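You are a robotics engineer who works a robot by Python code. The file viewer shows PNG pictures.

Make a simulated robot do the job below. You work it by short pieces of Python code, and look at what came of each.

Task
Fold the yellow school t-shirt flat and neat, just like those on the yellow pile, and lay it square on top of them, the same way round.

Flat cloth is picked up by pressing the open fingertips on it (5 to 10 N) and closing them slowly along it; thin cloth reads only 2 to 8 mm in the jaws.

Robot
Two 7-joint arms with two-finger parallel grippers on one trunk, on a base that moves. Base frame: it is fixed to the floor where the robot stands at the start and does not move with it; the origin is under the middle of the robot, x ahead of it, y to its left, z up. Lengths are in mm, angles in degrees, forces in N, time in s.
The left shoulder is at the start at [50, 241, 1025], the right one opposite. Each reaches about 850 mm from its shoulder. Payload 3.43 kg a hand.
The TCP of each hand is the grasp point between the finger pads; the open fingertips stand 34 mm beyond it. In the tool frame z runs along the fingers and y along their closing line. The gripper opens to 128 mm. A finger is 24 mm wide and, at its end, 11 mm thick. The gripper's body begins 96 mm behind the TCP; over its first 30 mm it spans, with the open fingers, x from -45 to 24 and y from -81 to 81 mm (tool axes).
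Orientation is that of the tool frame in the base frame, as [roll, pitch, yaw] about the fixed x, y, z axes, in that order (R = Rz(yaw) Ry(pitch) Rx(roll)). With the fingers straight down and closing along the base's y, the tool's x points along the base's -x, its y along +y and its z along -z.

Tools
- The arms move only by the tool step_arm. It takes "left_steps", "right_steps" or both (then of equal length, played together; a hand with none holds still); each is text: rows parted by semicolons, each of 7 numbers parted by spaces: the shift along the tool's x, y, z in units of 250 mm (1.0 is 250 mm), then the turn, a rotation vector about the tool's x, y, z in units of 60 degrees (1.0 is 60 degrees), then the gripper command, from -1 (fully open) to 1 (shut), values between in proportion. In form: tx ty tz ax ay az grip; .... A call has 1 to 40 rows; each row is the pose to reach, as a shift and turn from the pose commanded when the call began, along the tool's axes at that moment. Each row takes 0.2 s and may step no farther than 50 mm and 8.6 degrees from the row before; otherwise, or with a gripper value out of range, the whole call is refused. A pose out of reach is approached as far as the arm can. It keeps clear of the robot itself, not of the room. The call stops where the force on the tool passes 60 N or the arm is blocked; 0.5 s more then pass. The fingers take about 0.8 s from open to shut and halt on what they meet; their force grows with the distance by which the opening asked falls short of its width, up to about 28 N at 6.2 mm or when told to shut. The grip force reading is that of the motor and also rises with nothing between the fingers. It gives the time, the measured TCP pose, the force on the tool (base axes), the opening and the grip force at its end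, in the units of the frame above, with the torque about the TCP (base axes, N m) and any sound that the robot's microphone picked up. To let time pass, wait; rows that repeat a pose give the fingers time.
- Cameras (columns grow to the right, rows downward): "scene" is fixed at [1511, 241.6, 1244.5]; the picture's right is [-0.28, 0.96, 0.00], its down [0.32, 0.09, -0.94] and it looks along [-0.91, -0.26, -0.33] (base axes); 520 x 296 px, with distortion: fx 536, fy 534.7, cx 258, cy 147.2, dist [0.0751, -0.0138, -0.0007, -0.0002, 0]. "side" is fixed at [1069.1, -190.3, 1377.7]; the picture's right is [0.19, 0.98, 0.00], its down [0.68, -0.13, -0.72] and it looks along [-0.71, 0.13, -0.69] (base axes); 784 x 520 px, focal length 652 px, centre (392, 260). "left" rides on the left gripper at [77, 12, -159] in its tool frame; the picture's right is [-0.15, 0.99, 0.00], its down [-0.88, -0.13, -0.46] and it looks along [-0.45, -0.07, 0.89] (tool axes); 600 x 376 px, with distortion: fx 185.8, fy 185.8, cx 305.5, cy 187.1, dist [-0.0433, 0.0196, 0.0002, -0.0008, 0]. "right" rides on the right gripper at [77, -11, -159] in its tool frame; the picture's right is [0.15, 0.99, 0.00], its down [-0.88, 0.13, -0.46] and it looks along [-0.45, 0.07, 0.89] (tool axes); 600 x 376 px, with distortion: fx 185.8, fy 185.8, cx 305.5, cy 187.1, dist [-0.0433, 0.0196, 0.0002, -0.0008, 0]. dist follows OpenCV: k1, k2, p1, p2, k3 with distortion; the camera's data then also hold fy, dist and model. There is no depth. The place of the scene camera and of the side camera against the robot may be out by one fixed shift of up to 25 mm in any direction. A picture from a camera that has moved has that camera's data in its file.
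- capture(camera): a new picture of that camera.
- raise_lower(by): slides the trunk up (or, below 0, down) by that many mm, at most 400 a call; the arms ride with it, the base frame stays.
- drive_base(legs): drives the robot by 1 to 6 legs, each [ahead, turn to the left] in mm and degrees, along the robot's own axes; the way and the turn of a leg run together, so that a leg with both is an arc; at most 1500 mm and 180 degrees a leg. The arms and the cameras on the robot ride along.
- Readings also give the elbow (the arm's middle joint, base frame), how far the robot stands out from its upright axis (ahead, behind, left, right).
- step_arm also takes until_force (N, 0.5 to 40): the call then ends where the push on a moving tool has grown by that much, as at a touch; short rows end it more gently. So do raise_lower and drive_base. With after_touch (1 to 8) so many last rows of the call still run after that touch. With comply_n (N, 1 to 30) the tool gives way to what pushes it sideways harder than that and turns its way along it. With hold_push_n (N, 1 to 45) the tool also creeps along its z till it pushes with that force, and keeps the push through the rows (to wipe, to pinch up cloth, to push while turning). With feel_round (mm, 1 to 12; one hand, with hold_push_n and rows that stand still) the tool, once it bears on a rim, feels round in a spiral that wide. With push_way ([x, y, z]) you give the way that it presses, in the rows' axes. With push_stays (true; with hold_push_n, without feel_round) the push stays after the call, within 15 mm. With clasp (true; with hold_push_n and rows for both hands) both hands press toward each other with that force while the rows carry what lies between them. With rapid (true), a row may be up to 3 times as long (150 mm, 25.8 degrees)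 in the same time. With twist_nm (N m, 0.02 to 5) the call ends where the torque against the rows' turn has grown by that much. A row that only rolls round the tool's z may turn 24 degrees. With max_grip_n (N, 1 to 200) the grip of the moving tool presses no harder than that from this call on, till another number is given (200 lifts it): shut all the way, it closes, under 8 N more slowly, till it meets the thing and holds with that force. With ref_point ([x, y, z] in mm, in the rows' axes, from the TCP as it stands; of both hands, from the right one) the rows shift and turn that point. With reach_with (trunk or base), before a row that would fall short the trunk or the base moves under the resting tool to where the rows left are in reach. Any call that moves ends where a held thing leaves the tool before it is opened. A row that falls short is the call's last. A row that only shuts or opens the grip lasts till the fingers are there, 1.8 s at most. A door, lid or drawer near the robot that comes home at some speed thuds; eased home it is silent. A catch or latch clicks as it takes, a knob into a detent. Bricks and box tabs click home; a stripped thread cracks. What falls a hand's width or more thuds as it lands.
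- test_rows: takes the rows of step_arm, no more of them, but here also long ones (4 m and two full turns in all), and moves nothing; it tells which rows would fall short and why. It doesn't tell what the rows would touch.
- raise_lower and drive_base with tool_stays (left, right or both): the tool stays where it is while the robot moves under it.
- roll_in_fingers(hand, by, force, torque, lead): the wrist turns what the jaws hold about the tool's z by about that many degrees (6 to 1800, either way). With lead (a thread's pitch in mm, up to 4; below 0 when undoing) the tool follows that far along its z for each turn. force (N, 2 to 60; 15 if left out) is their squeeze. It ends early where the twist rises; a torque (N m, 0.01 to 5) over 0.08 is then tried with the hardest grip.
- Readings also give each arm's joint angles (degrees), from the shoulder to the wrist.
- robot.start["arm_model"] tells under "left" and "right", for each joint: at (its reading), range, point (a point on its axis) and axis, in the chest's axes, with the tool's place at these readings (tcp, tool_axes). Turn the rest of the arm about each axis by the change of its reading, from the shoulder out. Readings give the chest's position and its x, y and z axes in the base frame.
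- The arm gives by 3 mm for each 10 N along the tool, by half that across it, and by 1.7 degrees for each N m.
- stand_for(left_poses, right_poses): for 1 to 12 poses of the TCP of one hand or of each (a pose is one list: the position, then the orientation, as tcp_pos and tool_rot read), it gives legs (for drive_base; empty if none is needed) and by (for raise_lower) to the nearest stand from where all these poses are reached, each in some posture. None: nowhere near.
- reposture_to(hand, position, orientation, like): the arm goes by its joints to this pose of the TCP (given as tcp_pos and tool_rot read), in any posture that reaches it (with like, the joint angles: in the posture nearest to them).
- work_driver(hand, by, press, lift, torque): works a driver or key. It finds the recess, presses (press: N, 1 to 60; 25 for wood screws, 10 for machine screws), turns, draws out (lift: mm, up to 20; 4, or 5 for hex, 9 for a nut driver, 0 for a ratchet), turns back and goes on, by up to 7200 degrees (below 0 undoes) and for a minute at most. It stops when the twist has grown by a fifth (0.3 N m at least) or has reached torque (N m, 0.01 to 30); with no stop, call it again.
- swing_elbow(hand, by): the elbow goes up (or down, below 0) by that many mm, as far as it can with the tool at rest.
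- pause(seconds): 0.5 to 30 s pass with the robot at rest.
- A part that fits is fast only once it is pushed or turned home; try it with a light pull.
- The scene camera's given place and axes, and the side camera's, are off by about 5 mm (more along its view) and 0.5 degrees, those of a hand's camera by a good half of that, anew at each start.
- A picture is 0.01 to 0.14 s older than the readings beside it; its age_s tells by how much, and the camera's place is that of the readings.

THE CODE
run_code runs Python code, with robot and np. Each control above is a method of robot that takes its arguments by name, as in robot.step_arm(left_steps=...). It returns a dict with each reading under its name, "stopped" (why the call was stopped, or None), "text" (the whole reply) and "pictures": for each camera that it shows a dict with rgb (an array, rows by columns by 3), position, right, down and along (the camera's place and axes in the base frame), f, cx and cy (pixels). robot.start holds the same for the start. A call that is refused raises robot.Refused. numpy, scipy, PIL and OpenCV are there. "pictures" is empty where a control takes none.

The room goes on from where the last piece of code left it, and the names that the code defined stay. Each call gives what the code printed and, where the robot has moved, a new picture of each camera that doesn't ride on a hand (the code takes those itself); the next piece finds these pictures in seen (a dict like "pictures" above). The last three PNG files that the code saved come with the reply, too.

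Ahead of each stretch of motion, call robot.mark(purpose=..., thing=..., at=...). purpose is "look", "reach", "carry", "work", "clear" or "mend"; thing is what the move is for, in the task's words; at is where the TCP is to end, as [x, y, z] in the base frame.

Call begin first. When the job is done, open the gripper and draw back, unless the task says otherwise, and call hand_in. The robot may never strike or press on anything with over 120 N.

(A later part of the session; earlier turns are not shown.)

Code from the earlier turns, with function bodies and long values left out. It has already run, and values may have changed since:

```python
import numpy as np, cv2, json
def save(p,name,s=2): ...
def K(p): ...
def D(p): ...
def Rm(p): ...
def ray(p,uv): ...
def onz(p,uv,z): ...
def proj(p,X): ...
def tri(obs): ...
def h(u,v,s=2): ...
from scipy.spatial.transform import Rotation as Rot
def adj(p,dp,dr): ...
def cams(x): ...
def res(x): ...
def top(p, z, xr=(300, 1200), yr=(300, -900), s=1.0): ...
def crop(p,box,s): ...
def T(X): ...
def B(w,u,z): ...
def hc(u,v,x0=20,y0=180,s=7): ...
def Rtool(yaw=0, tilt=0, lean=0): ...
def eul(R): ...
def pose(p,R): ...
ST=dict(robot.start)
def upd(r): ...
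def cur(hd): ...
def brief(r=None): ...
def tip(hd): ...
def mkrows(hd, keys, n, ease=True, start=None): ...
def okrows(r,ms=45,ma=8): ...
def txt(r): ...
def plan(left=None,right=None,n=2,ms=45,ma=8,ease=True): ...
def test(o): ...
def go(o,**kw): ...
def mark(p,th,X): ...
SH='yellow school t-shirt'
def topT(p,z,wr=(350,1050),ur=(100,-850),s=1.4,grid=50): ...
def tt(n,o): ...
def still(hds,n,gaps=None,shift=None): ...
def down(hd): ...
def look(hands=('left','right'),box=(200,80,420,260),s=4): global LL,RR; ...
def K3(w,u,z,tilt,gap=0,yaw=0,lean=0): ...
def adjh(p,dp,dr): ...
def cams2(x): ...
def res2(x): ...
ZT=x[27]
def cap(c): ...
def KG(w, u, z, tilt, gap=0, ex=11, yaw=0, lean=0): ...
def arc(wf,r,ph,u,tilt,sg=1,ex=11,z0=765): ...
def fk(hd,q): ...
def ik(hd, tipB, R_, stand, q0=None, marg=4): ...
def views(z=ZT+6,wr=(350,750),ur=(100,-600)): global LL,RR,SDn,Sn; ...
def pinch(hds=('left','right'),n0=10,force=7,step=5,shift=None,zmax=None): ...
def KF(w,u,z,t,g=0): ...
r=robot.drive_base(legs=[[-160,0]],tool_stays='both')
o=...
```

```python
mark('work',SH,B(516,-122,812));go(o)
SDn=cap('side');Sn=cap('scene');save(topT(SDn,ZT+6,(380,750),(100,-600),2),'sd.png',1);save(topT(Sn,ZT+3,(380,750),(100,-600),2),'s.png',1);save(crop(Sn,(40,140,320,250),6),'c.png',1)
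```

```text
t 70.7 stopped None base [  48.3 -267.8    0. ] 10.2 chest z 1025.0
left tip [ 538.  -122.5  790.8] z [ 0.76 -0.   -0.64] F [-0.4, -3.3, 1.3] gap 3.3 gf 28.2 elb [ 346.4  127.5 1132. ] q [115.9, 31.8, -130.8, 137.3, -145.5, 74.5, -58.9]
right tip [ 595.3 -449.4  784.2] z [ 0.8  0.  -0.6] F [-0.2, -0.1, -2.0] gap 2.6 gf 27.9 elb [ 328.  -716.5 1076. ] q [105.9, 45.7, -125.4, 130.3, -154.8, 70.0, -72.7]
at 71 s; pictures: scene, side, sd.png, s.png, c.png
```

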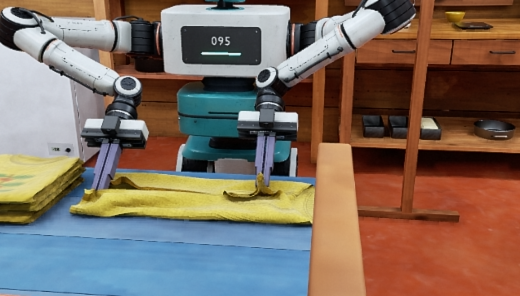

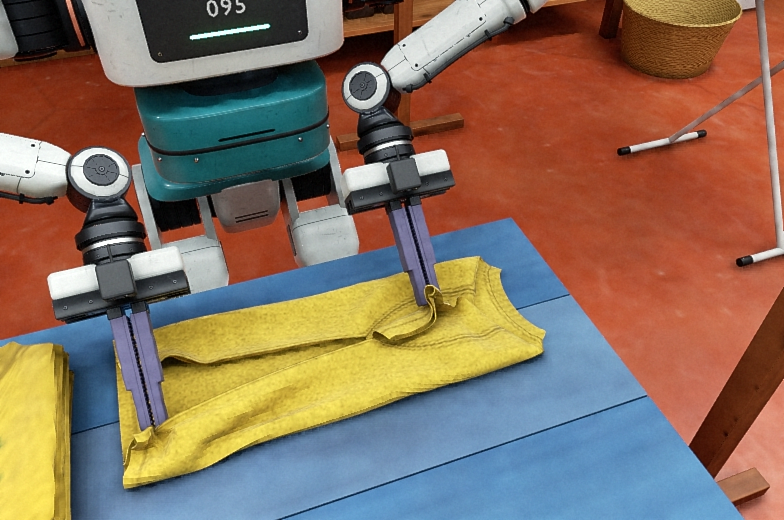

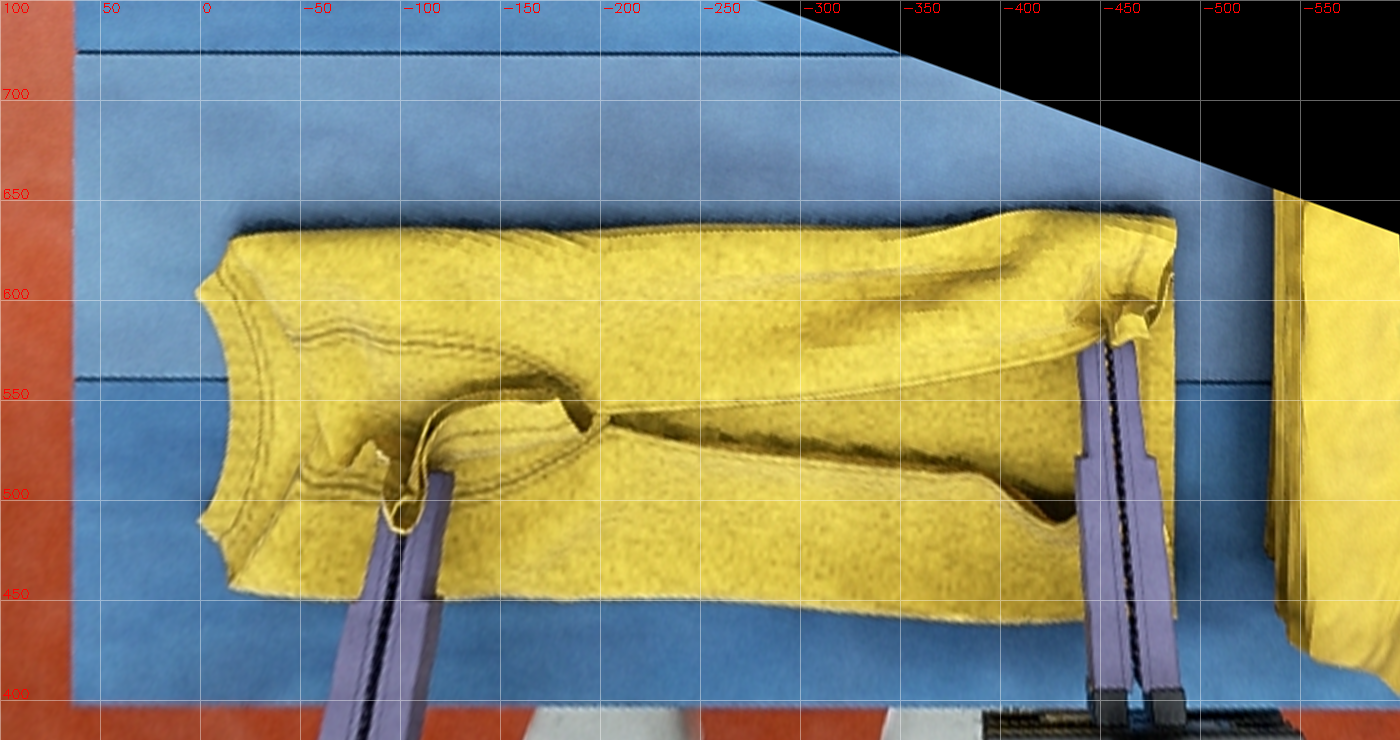

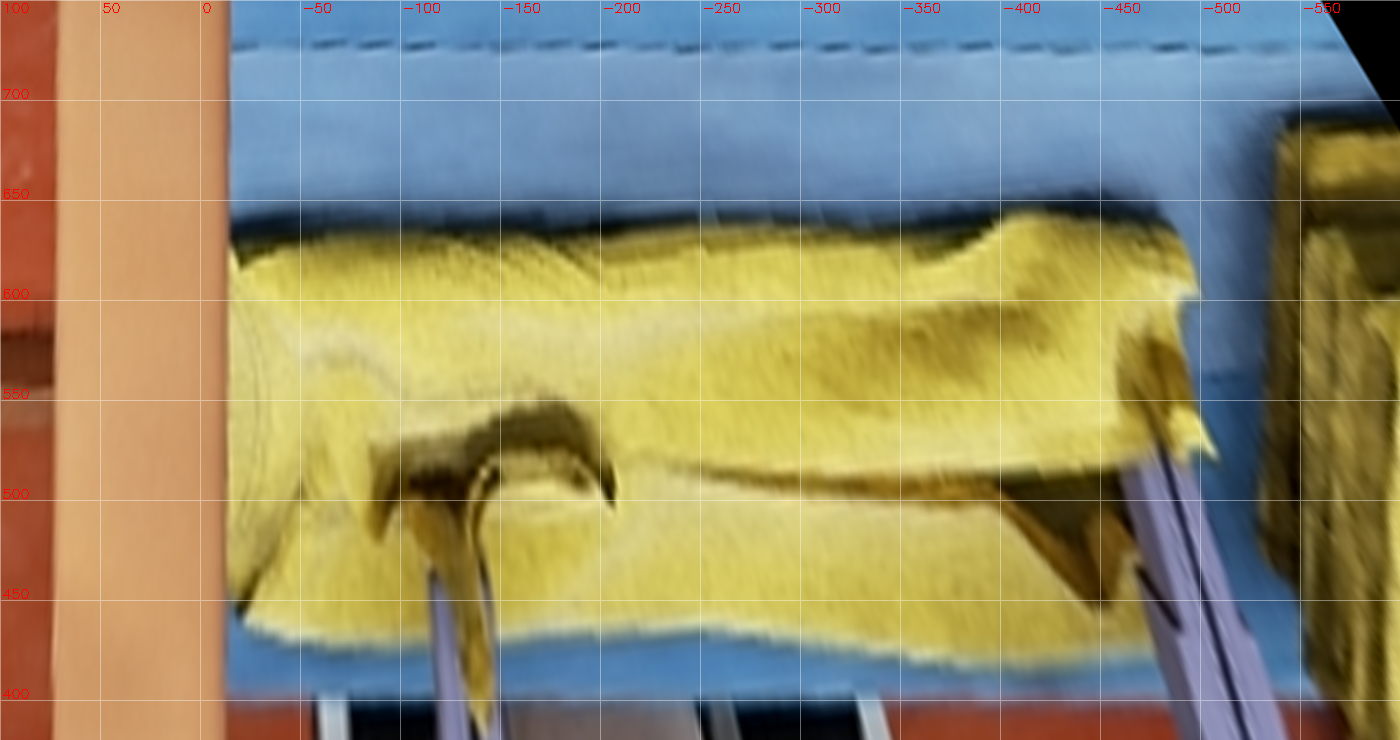

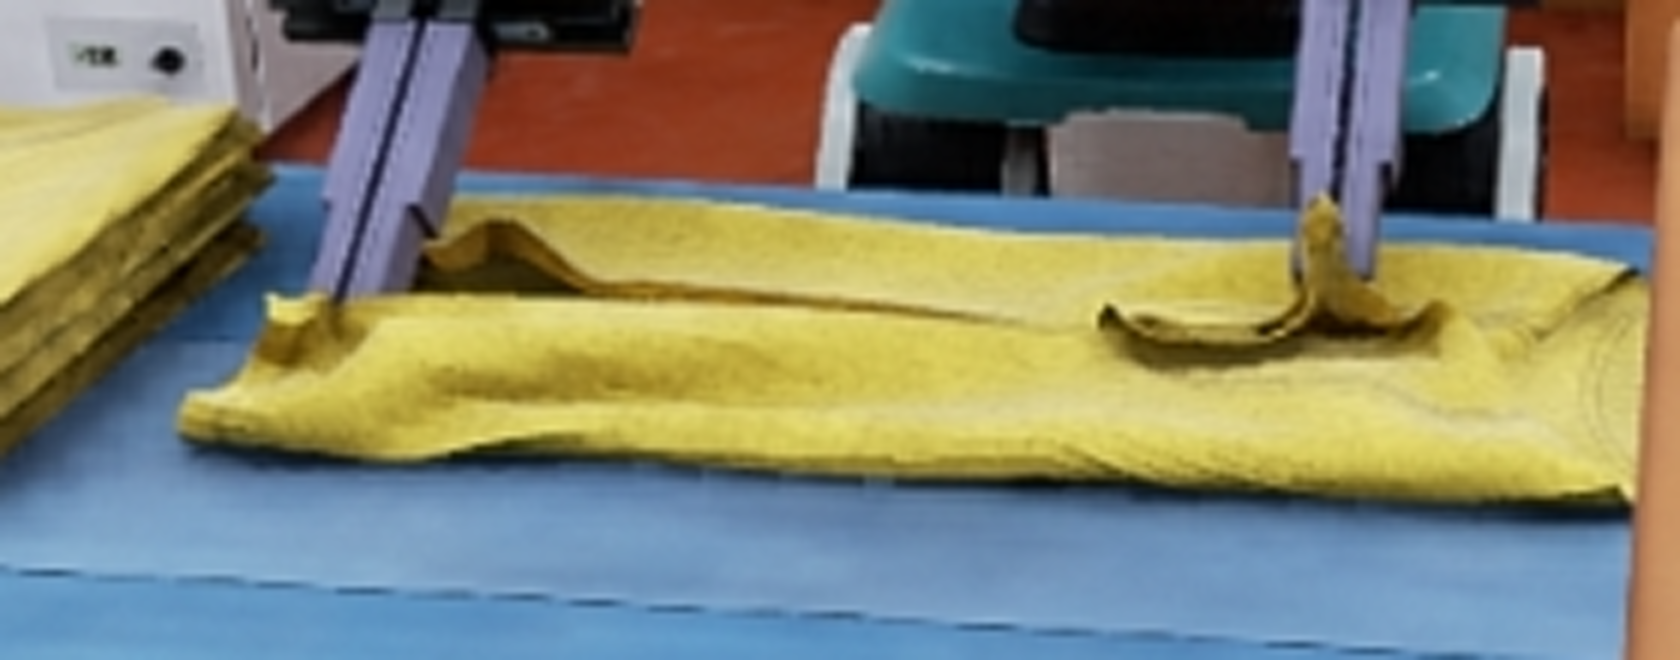

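```python
o=plan(left=[KF(578,-122,832,45),KF(622,-122,860,36),KF(670,-122,867,28),KF(638,-122,859,34),KF(608,-122,838,42),KF(589,-122,816,49),KF(577,-122,798,54)],
       right=[KF(614,-450,803,48),KF(628,-450,812,42),KF(642,-450,816,36),KF(628,-450,813,41),KF(615,-450,806,47),KF(606,-450,799,52),KF(601,-450,793,55)],ms=22,ma=4.5)
test(o)
mark('mend',SH,B(543,-122,810));go(o)
def fixed(z=ZT+6,wr=(380,750),ur=(100,-600),box=(40,140,320,250)):
    global SDn,Sn
    SDn=cap('side');Sn=cap('scene');save(topT(SDn,z,wr,ur,2),'sd.png',1);save(crop(Sn,box,6),'c.png',1)
fixed()
```

```text
27 rows: every row is in reach
t 76.5 stopped None base [  48.3 -267.8    0. ] 10.2 chest z 1026.4
left tip [ 570.  -121.9  789.3] z [ 0.81  0.   -0.59] F [1.1, -2.8, 1.0] gap 3.3 gf 27.7 elb [ 353.7  128.2 1113. ] q [111.5, 32.0, -130.3, 132.5, -151.8, 74.9, -60.0]
right tip [ 594.5 -450.6  783.8] z [ 0.82  0.   -0.58] F [-1.2, -0.8, -0.7] gap 2.6 gf 27.9 elb [ 329.1 -715.7 1075. ] q [105.2, 45.6, -126.5, 130.8, -157.9, 71.0, -71.2]
at 77 s; pictures: scene, side, sd.png, c.png
```

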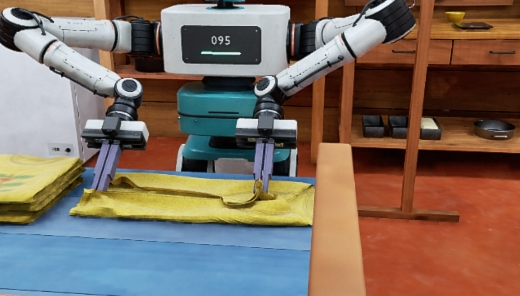

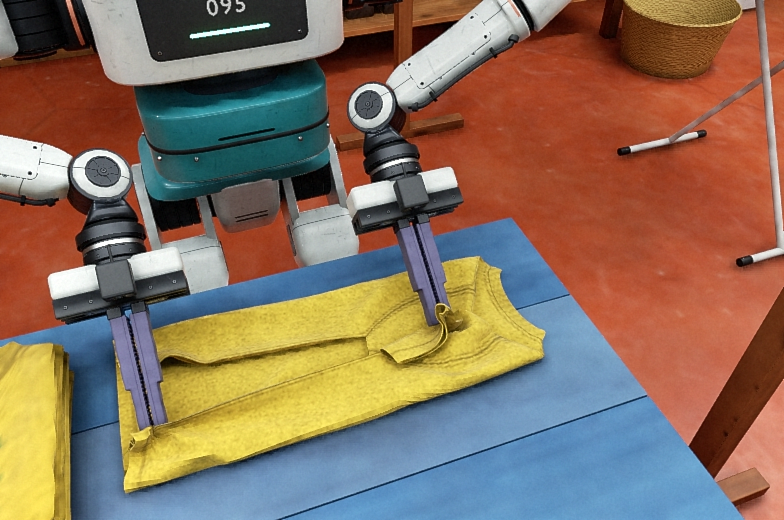

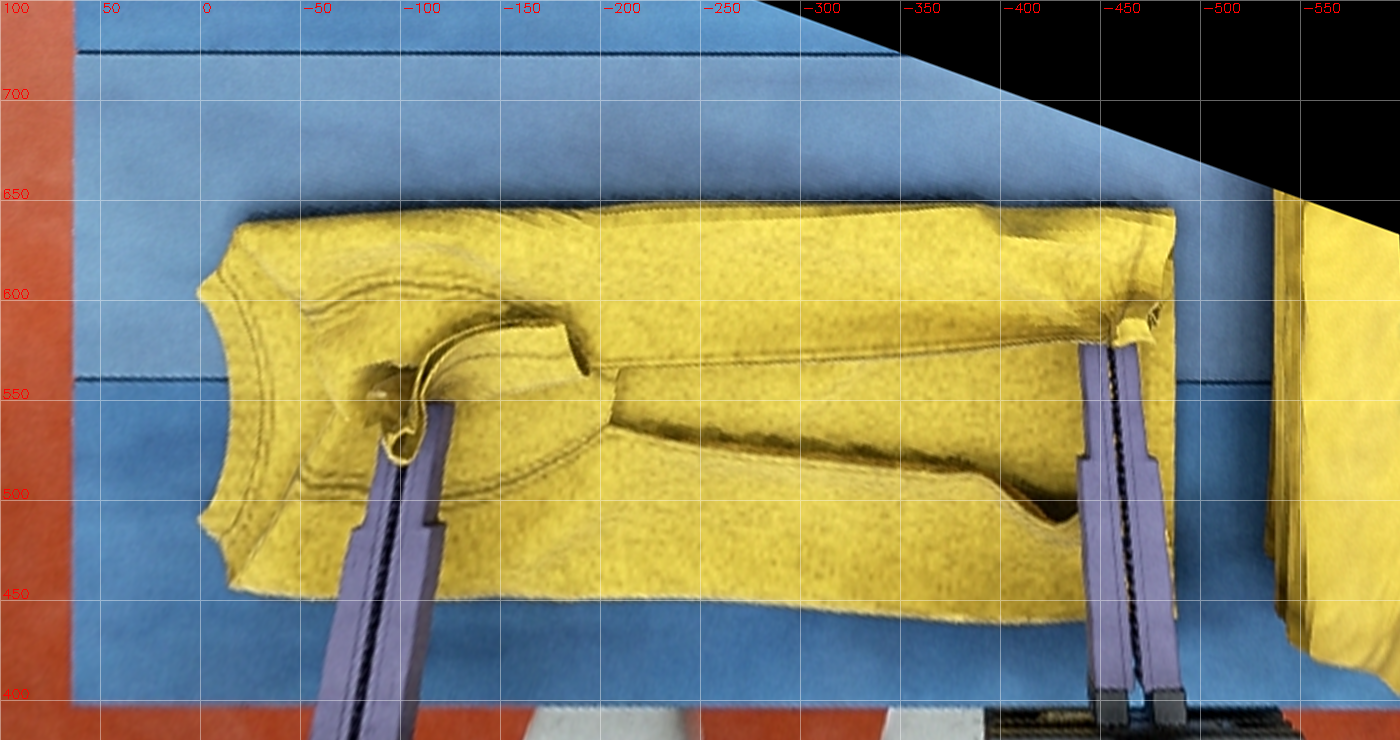

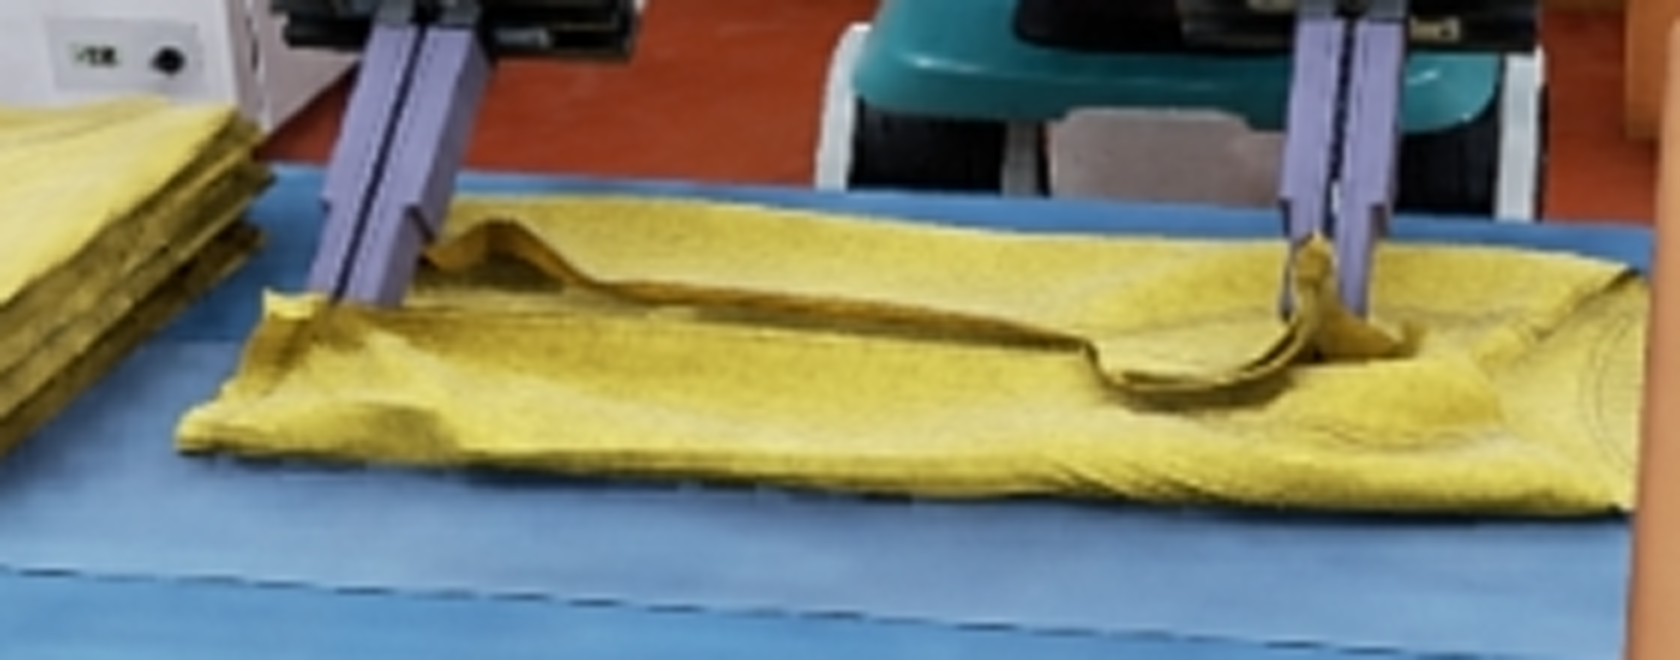

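```python
o=plan(left=[KF(564,-122,795,55),KF(552,-122,792,55)],right=[KF(595,-452,790,56),KF(590,-454,788,57)],n=5,ms=10,ma=3)
test(o)
mark('work',SH,B(518,-122,803));go(o)
o=plan(left=[KF(550,-122,792,55,30),KF(532,-122,797,50,42),KF(490,-122,835,32,42)],right=[KF(588,-456,788,57,30),KF(568,-456,794,54,42),KF(530,-454,832,40,42)],n=10,ms=22,ma=4.5)
test(o)
mark('clear',SH,B(463,-122,858));go(o)
fixed()
```

```text
5 rows: every row is in reach
t 78.0 stopped None base [  48.3 -267.8    0. ] 10.2 chest z 1025.3
left tip [ 546.2 -122.   783.2] z [ 0.82  0.   -0.57] F [0.4, -2.5, 1.3] gap 3.3 gf 27.8 elb [ 358.3  125.4 1104. ] q [109.4, 31.4, -131.2, 136.9, -155.6, 80.7, -56.4]
right tip [ 583.6 -454.3  778.7] z [ 0.84  0.   -0.55] F [0.1, 1.1, -1.9] gap 2.6 gf 28.0 elb [ 330.9 -710.9 1080. ] q [107.0, 44.2, -132.3, 133.4, -163.5, 73.0, -64.6]
14 rows: every row is in reach
t 86.6 stopped None base [  48.3 -267.8    0. ] 10.2 chest z 1025.2
left tip [ 480.7 -121.9  828.9] z [ 0.53 -0.01 -0.85] F [0.0, -3.1, -0.9] gap 42.5 gf 0.0 elb [ 303.8  157.1 1170. ] q [127.2, 38.6, -119.6, 137.2, -107.3, 68.7, -79.5]
right tip [ 522.1 -453.4  825.8] z [ 0.65 -0.01 -0.76] F [-0.2, 0.3, -1.8] gap 42.9 gf 0.1 elb [ 293.9 -732.  1124. ] q [120.5, 50.0, -120.9, 139.1, -124.4, 72.0, -83.0]
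at 87 s; pictures: scene, side, sd.png, c.png
```

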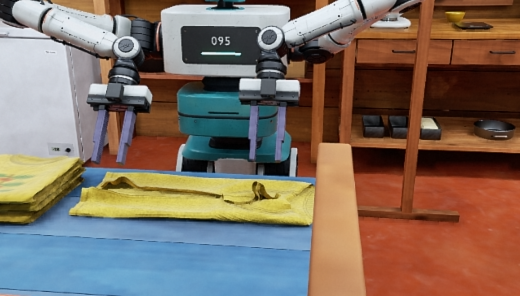

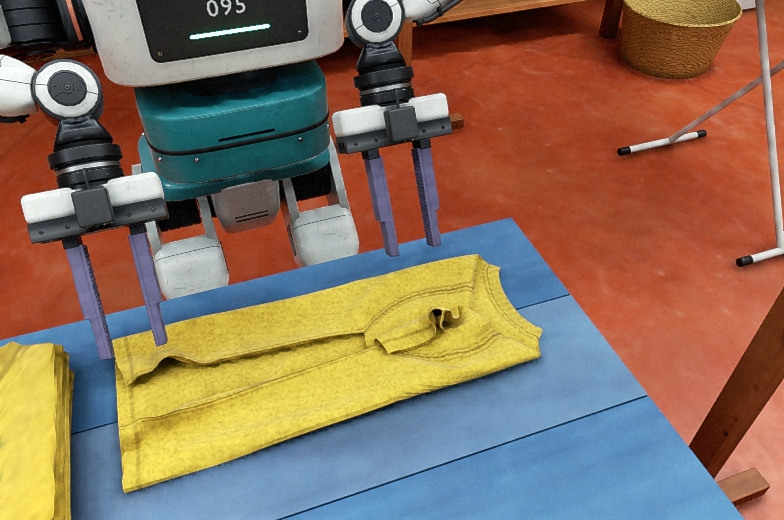

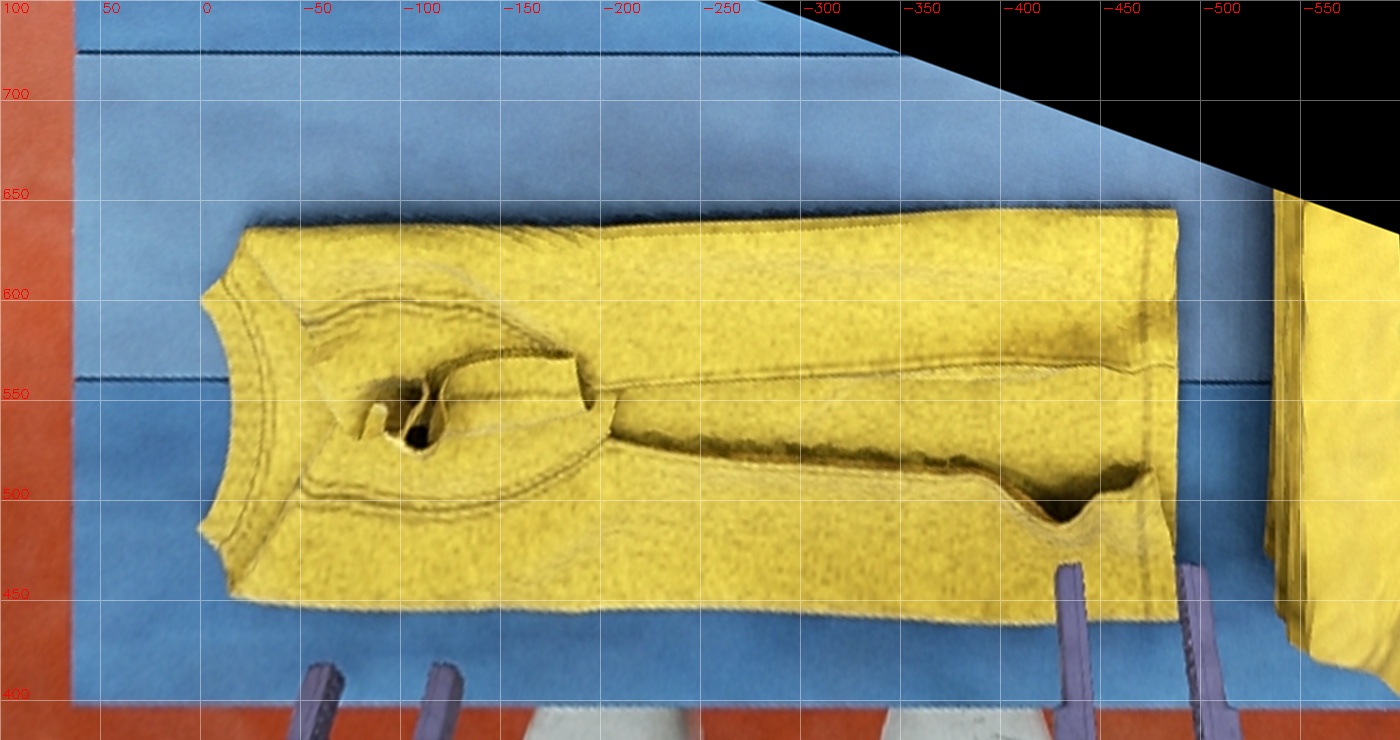

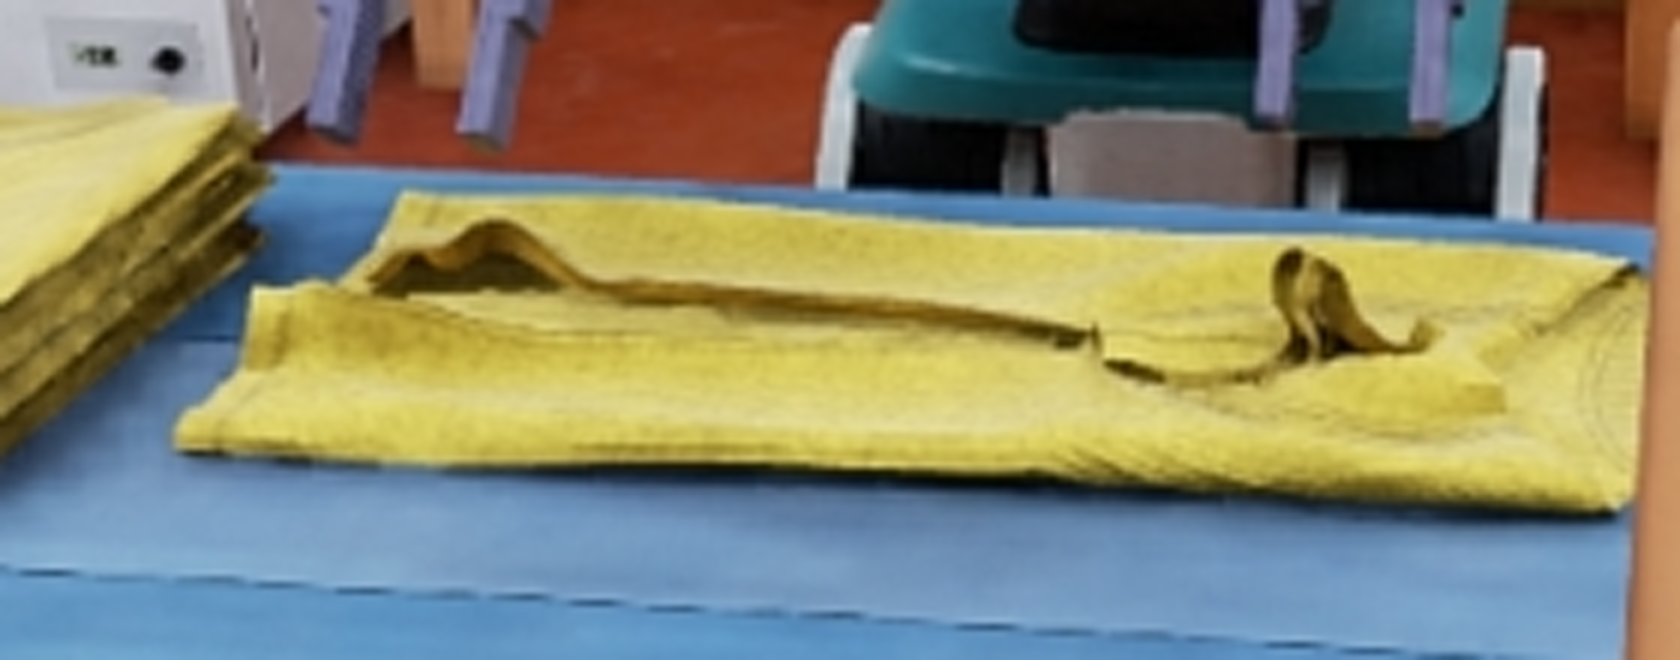

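```python
LL,RR=cap('left'),cap('right')
save(crop(LL,(200,90,420,250),6),'a.png',1);save(crop(RR,(220,90,600,270),4),'b.png',1);save(crop(SDn,(340,260,520,400),7),'c.png',1)
```

```text
at 87 s; pictures: a.png, b.png, c.png
```

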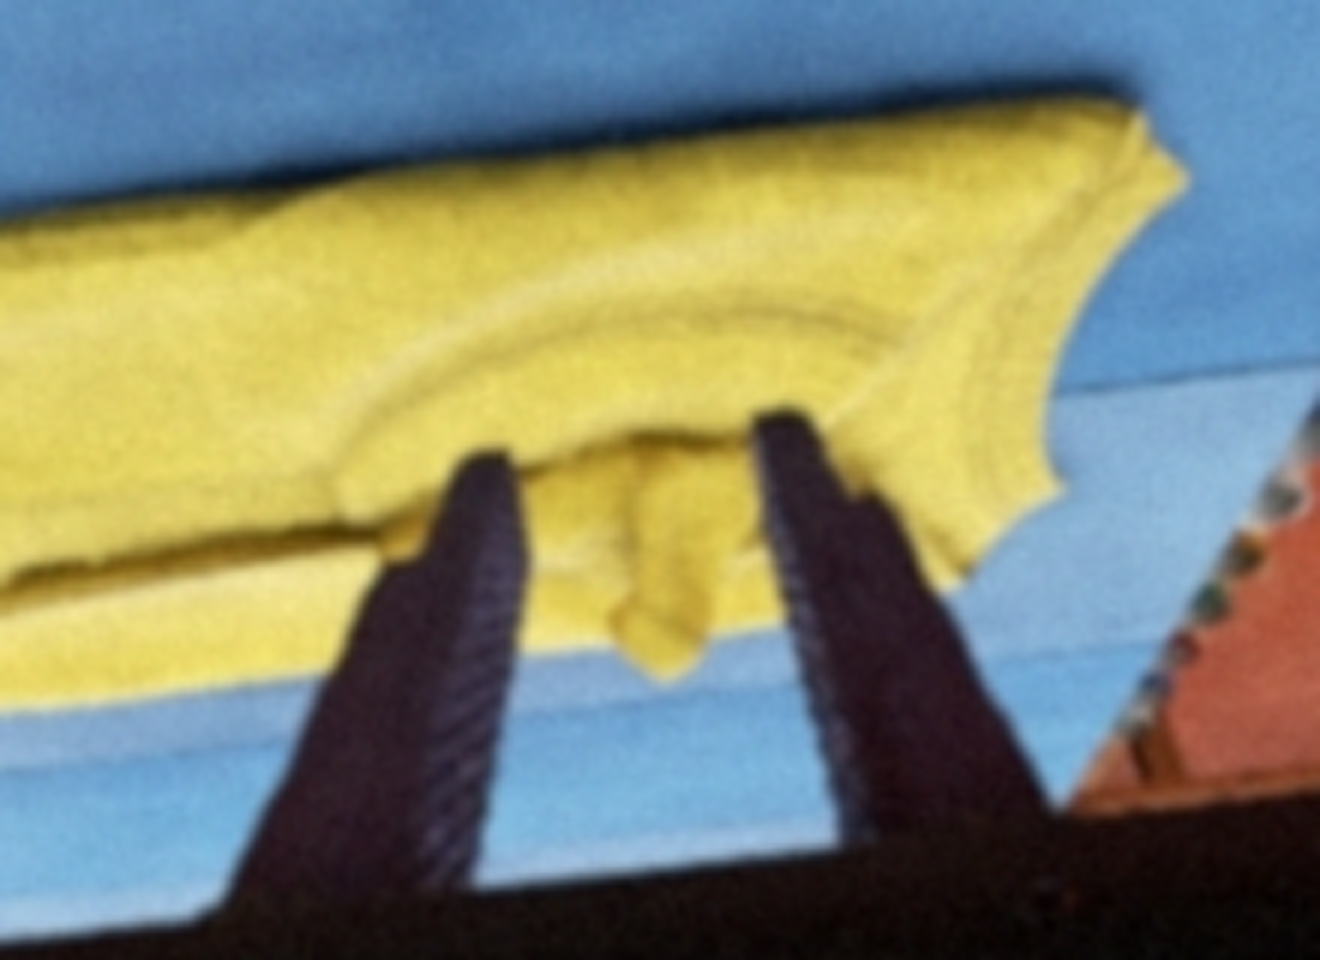

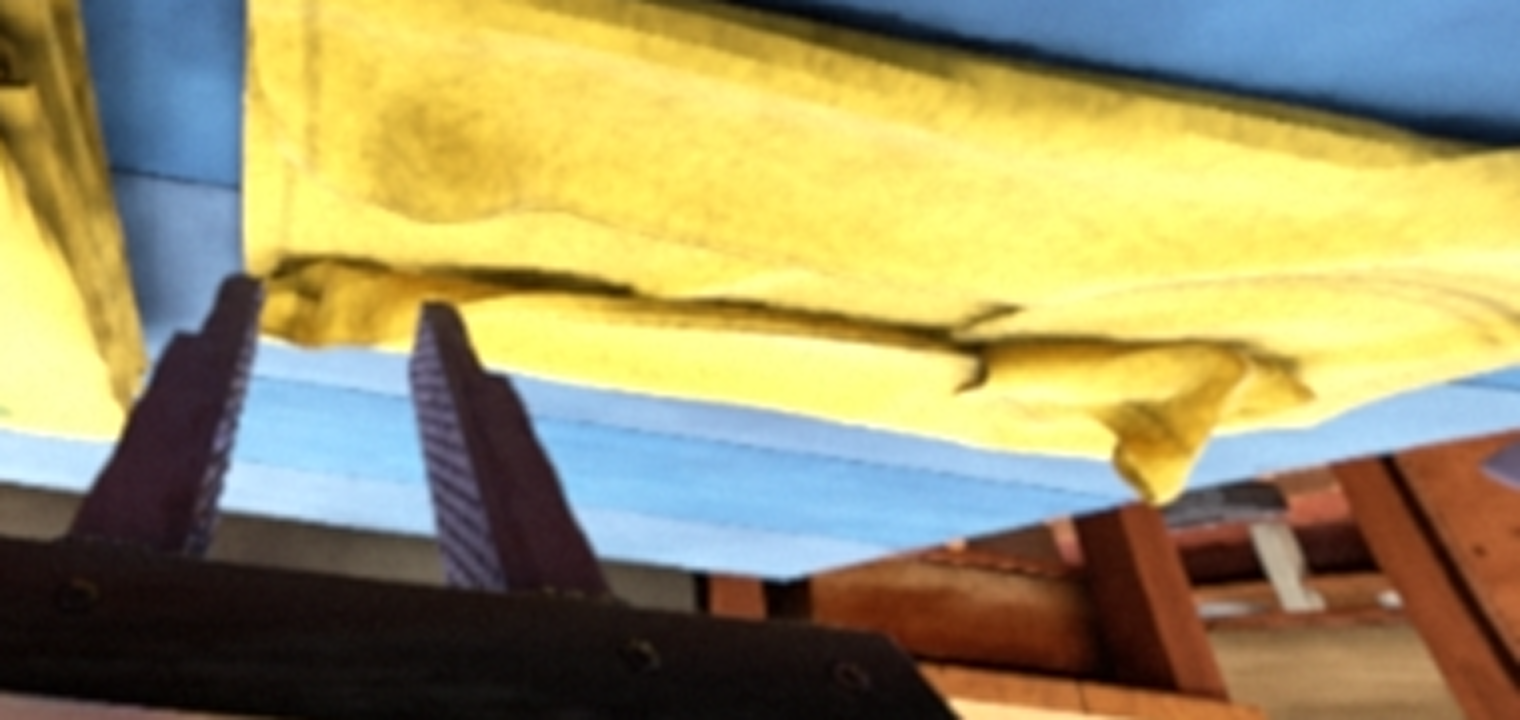

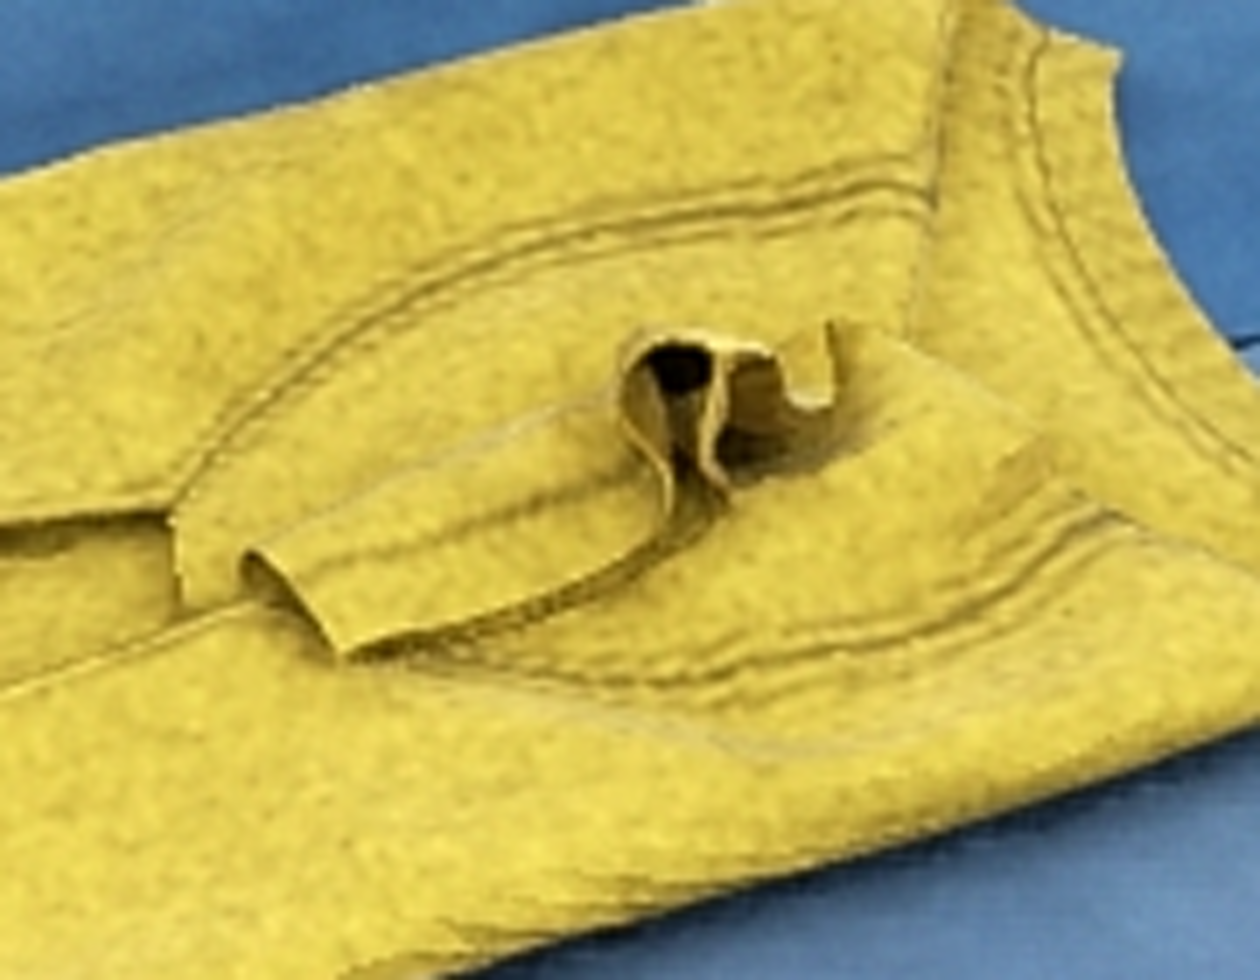

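```python
def cc(u,v,x0,y0,s): return ((u+.5)/s-.5+x0,(v+.5)/s-.5+y0)
tt('tip',[(LL,cc(665,682,200,90,6)),(RR,cc(1163,503,220,90,4)),(SDn,cc(700,335,340,260,7)),(Sn,cc(1297,249,40,140,6))])
tt('low corner',[(RR,cc(960,392,220,90,4)),(SDn,cc(340,657,340,260,7)),(Sn,cc(1105,365,40,140,6))])
tt('armpit',[(RR,cc(985,346,220,90,4)),(SDn,cc(255,600,340,260,7)),(LL,cc(385,535,200,90,6))])
tt('topedge fold',[(RR,cc(1310,395,220,90,4)),(SDn,cc(830,325,340,260,7)),(Sn,cc(1427,320,40,140,6))])
tt('hem corner far',[(RR,cc(262,335,220,90,4)),(SDn,(118.5,425)),(Sn,cc(252,287,40,140,6))])
tt('collar near',[(LL,cc(1190,178,200,90,6)),(SDn,cc(1122,50,340,260,7))])
tt('near shoulder',[(LL,cc(1143,110,200,90,6)),(SDn,(477,254.5))])
save(np.vstack([topT(LL,ZT+4,(400,600),(100,-600),2),topT(RR,ZT+4,(400,600),(100,-600),2)]),'t.png',1)
```

```text
tip [ 572.6 -125.6  822.7] [array([-0.9, -0.6]), array([-1.3,  0.1]), array([0. , 0.4]), array([ 1.1, -0.7])]
low corner [ 582.3 -190.6  780.6] [array([-0.8, -0.4]), array([ 0.3, -0.3]), array([ 0.2, -0.3])]
armpit [ 560.5 -198.1  773. ] [array([-0.5,  0.7]), array([ 0.1, -0.2]), array([-0.1, -0.7])]
topedge fold [543.9 -87.  783.4] [array([-0.2,  0.4]), array([-0.4, -0.7]), array([0. , 0.6])]
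hem corner far [ 589.9 -479.4  798. ] [array([-0.9, -0.3]), array([1.5, 0.6]), array([ 0.1, -0.5])]
collar near [482.7   4.1 763.2] [array([-0.2, -0. ]), array([ 0.1, -0.1])]
near shoulder [456.8 -16.5 770.6] [array([-1.6, -0.3]), array([ 1.1, -0.7])]
at 87 s; pictures: t.png
```

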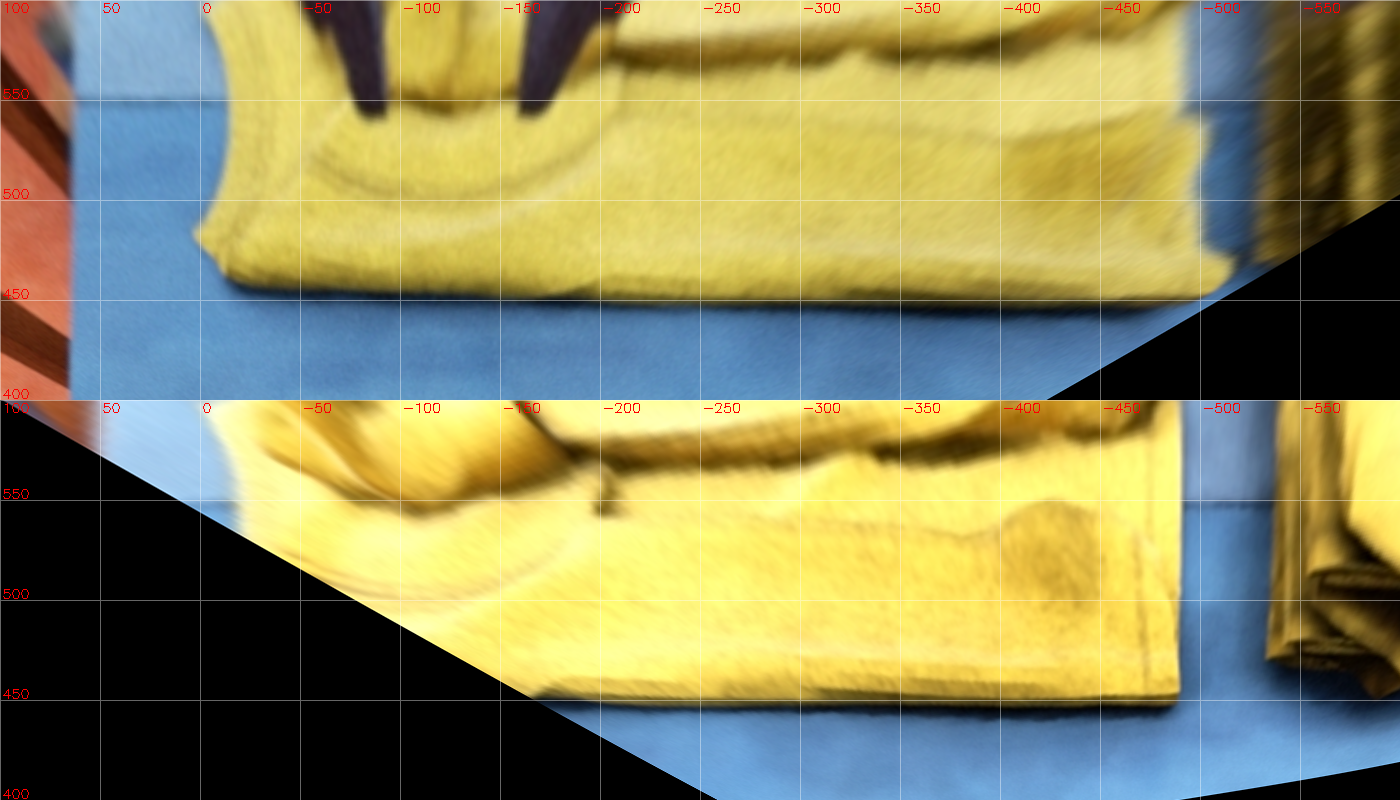

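```python
o=plan(left=[KG(540,-124,845,28,20),KG(603,-125,836,24,3),KG(611,-125,800,24,3),KG(575,-125,792,26,3),KG(530,-124,787,28,3),KG(480,-122,785,30,3),KG(462,-122,812,28,3)],
       right=[KG(570,-462,824,33,20),KG(615,-467,810,28,3),KG(620,-468,785,26,3),KG(598,-468,779,27,3),KG(572,-468,774,28,3),KG(546,-468,772,30,3),KG(540,-462,803,28,3)],ms=26,ma=4.5)
test(o)
mark('mend',SH,B(455,-122,847));go(o)
fixed()
```

```text
24 rows: every row is in reach
t 91.7 stopped None base [  48.3 -267.8    0. ] 10.2 chest z 1025.9
left tip [ 471.6 -121.5  816.8] z [ 0.47 -0.   -0.88] F [-1.1, -3.5, -0.6] gap 2.6 gf 0.0 elb [ 307.6  155.4 1167. ] q [126.0, 38.3, -119.8, 136.2, -104.4, 68.1, -81.6]
right tip [ 549.2 -461.9  807.4] z [ 0.47  0.   -0.88] F [-0.1, -0.2, -1.9] gap 3.3 gf 0.1 elb [ 301.  -726.1 1126. ] q [119.8, 48.3, -120.3, 123.7, -106.0, 65.6, -100.7]
at 92 s; pictures: scene, side, sd.png, c.png
```

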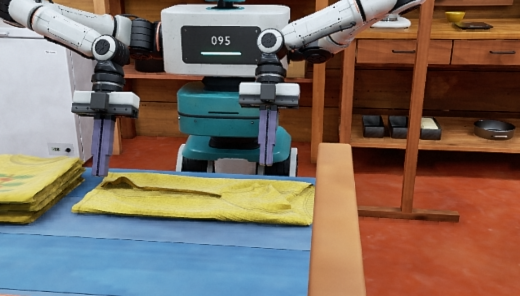

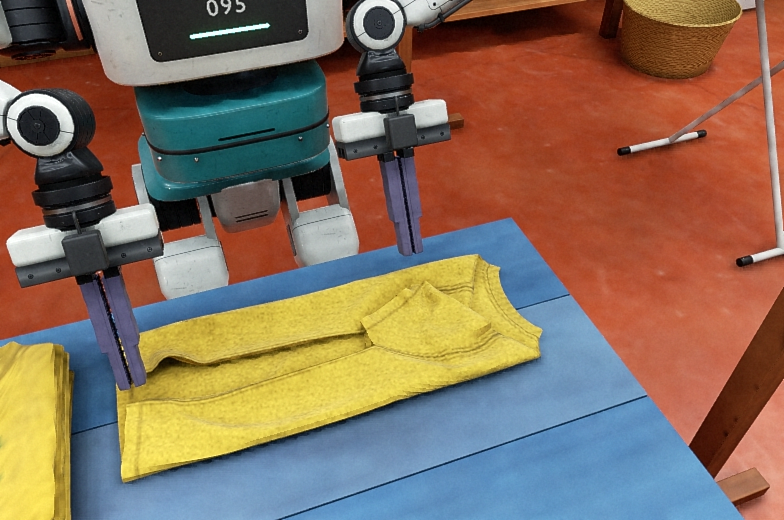

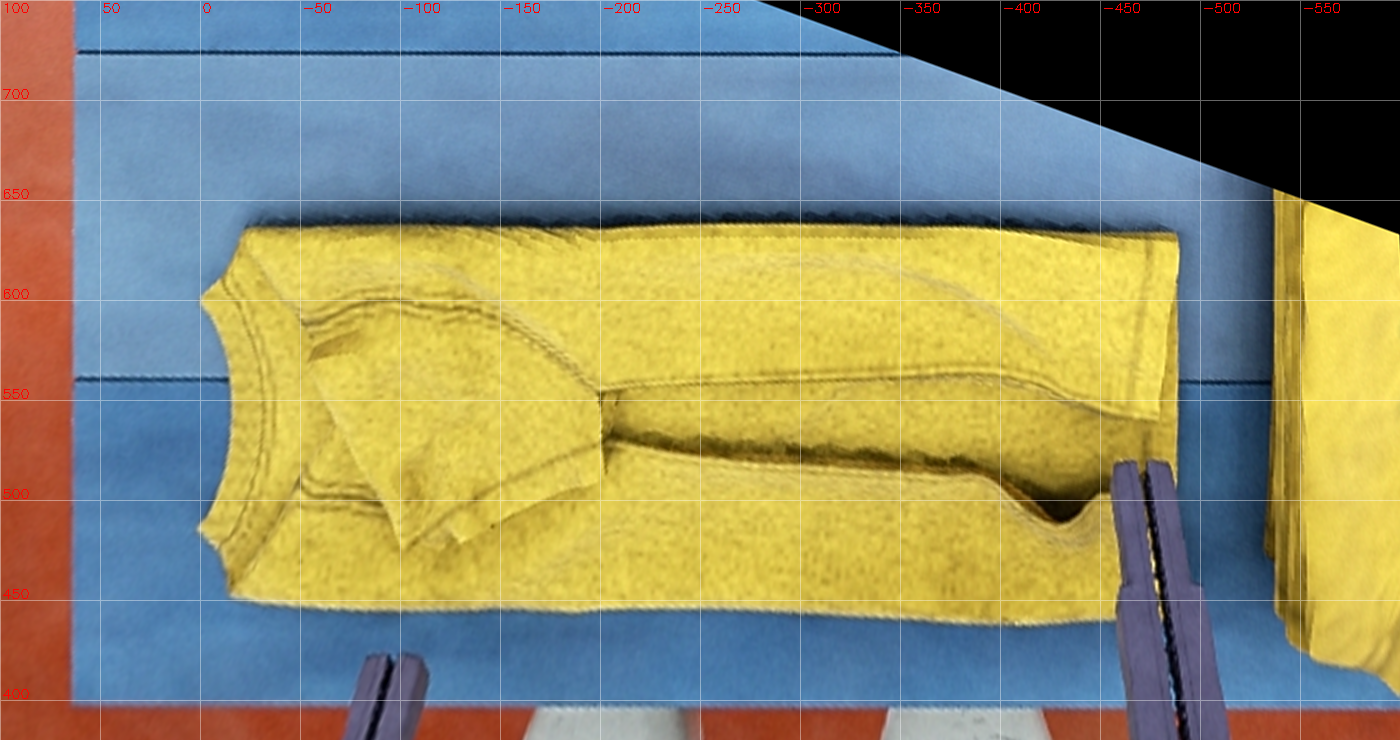

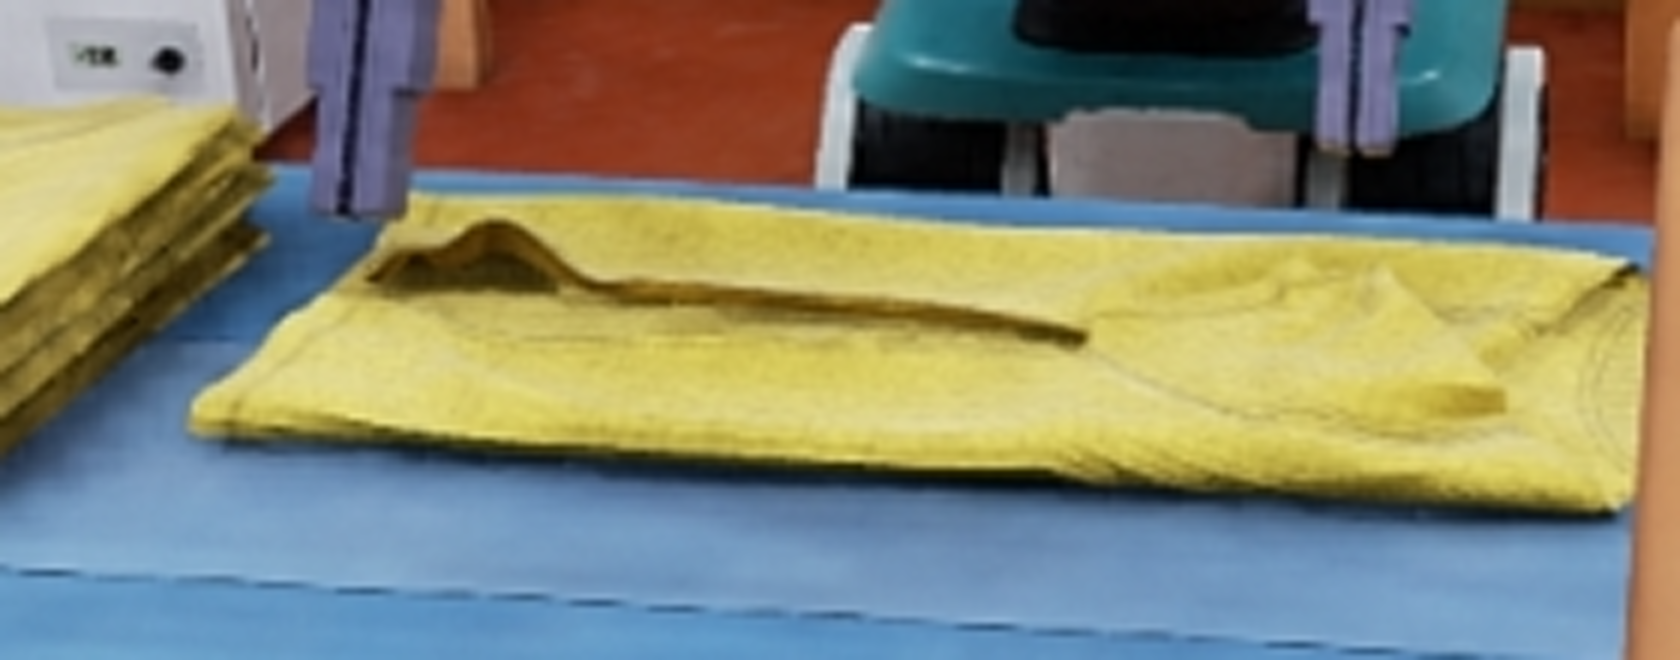

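```python
R0_=np.array([[-1,0,0],[0,1,0],[0,0,-1.]])
def Rp(psi=0,lean=0,tilt=0,yaw=0):
    return (Rot.from_euler('z',9.7+psi,degrees=True)*Rot.from_euler('x',lean,degrees=True)*Rot.from_euler('y',-tilt,degrees=True)*Rot.from_euler('z',yaw,degrees=True)).as_matrix()@R0_
def seq(hd,items,q=None):
    q=np.array(ST[hd+'_joint angles']) if q is None else q
    for nm,p,R_,st in items:
        e,q,el=ik(hd,B(*p),R_,st,q);print(hd,nm,e,q,el)
s0=(48,-268,0.5,1025);s1=(130,-243,35,1025);s2=(-20,-560,0,1025)
for hd,w,t,ln,up in [('left',472,10,-40,-565),('right',610,-10,-22,-703)]:
    seq(hd,[('hem',(w,-457,764),Rp(0,0,t),s0),('apex',(w,-260,965),Rp(0,-8,t),s0),('apex',(w,-260,965),Rp(0,-8,t),s1),('end',(w,-60,790),Rp(0,ln,t),s1),('pinch',(w,-50,770),Rp(0,0,t),s1),
      ('lift',(w,-200,1020),Rp(0,10,t),s1),('mid',(540+(w-541)*.7,-300-(w-541)*.7,1080),Rp(-45,25,t),s1),('far',(660,up,1060),Rp(-90,45,t),s2),('down',(480,up,830),Rp(-90,62,t),s2)])
```

```text
left hem 9.0 [ 91. -19. -90.  68. -99.  87. -94.] [ 384. -144. 1029.]
left apex 0.0 [105.  17. -69.  97. -81. 103. -97.] [ 385.   50. 1109.]
left apex 0.0 [ 110.  -19.  -67.   82.  -80.   97. -109.] [ 319.   41. 1132.]
left end 0.0 [  66.   29.  -65.  102.  -80.   75. -145.] [166. 243. 919.]
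left pinch 0.0 [  83.   12.  -81.  107. -103.   94. -122.] [257. 195. 991.]
left lift 0.0 [ 132.  -19.  -78.   70.  -65.  103. -122.] [ 273.    6. 1220.]
left mid 7.4 [ 151.  -19.  -83.   69.  -58.   89. -168.] [ 213.  -36. 1277.]
left far 55.0 [ 149.    0. -143.   89.  -96.   25. -168.] [ 205. -330. 1281.]
left down 0.0 [ 130.   -6. -136.  128. -145.   70. -117.] [ 274. -364. 1212.]
right hem 0.0 [  97.   22. -105.   55.  -72.   92. -147.] [ 395. -602. 1057.]
right apex 30.0 [ 114.  -19. -108.   13.  -62.  111. -147.] [ 365. -388. 1134.]
right apex 0.0 [ 137.   49. -118.   94.  -52.  108. -103.] [ 562. -504. 1179.]
right end 0.0 [ 104.    4. -121.   50.  -56.  101. -104.] [ 559. -240. 1091.]
right pinch 0.0 [ 107.   23. -116.   77.  -60.   77. -100.] [ 601. -338. 1103.]
right lift 0.0 [ 134.   51. -105.   89.  -50.  103. -103.] [ 567. -510. 1169.]
right mid 3.4 [ 166.   81. -106.  111.  -56.  111.  -59.] [ 501. -648. 1088.]
right far 0.0 [ 129.   31. -110.   78.  -83.   59.  -45.] [ 248. -944. 1194.]
right down 16.2 [ 105.   49. -120.  140. -160.   71.   17.] [  242. -1024.  1073.]
at 92 s; pictures: none, as the robot has not moved
```

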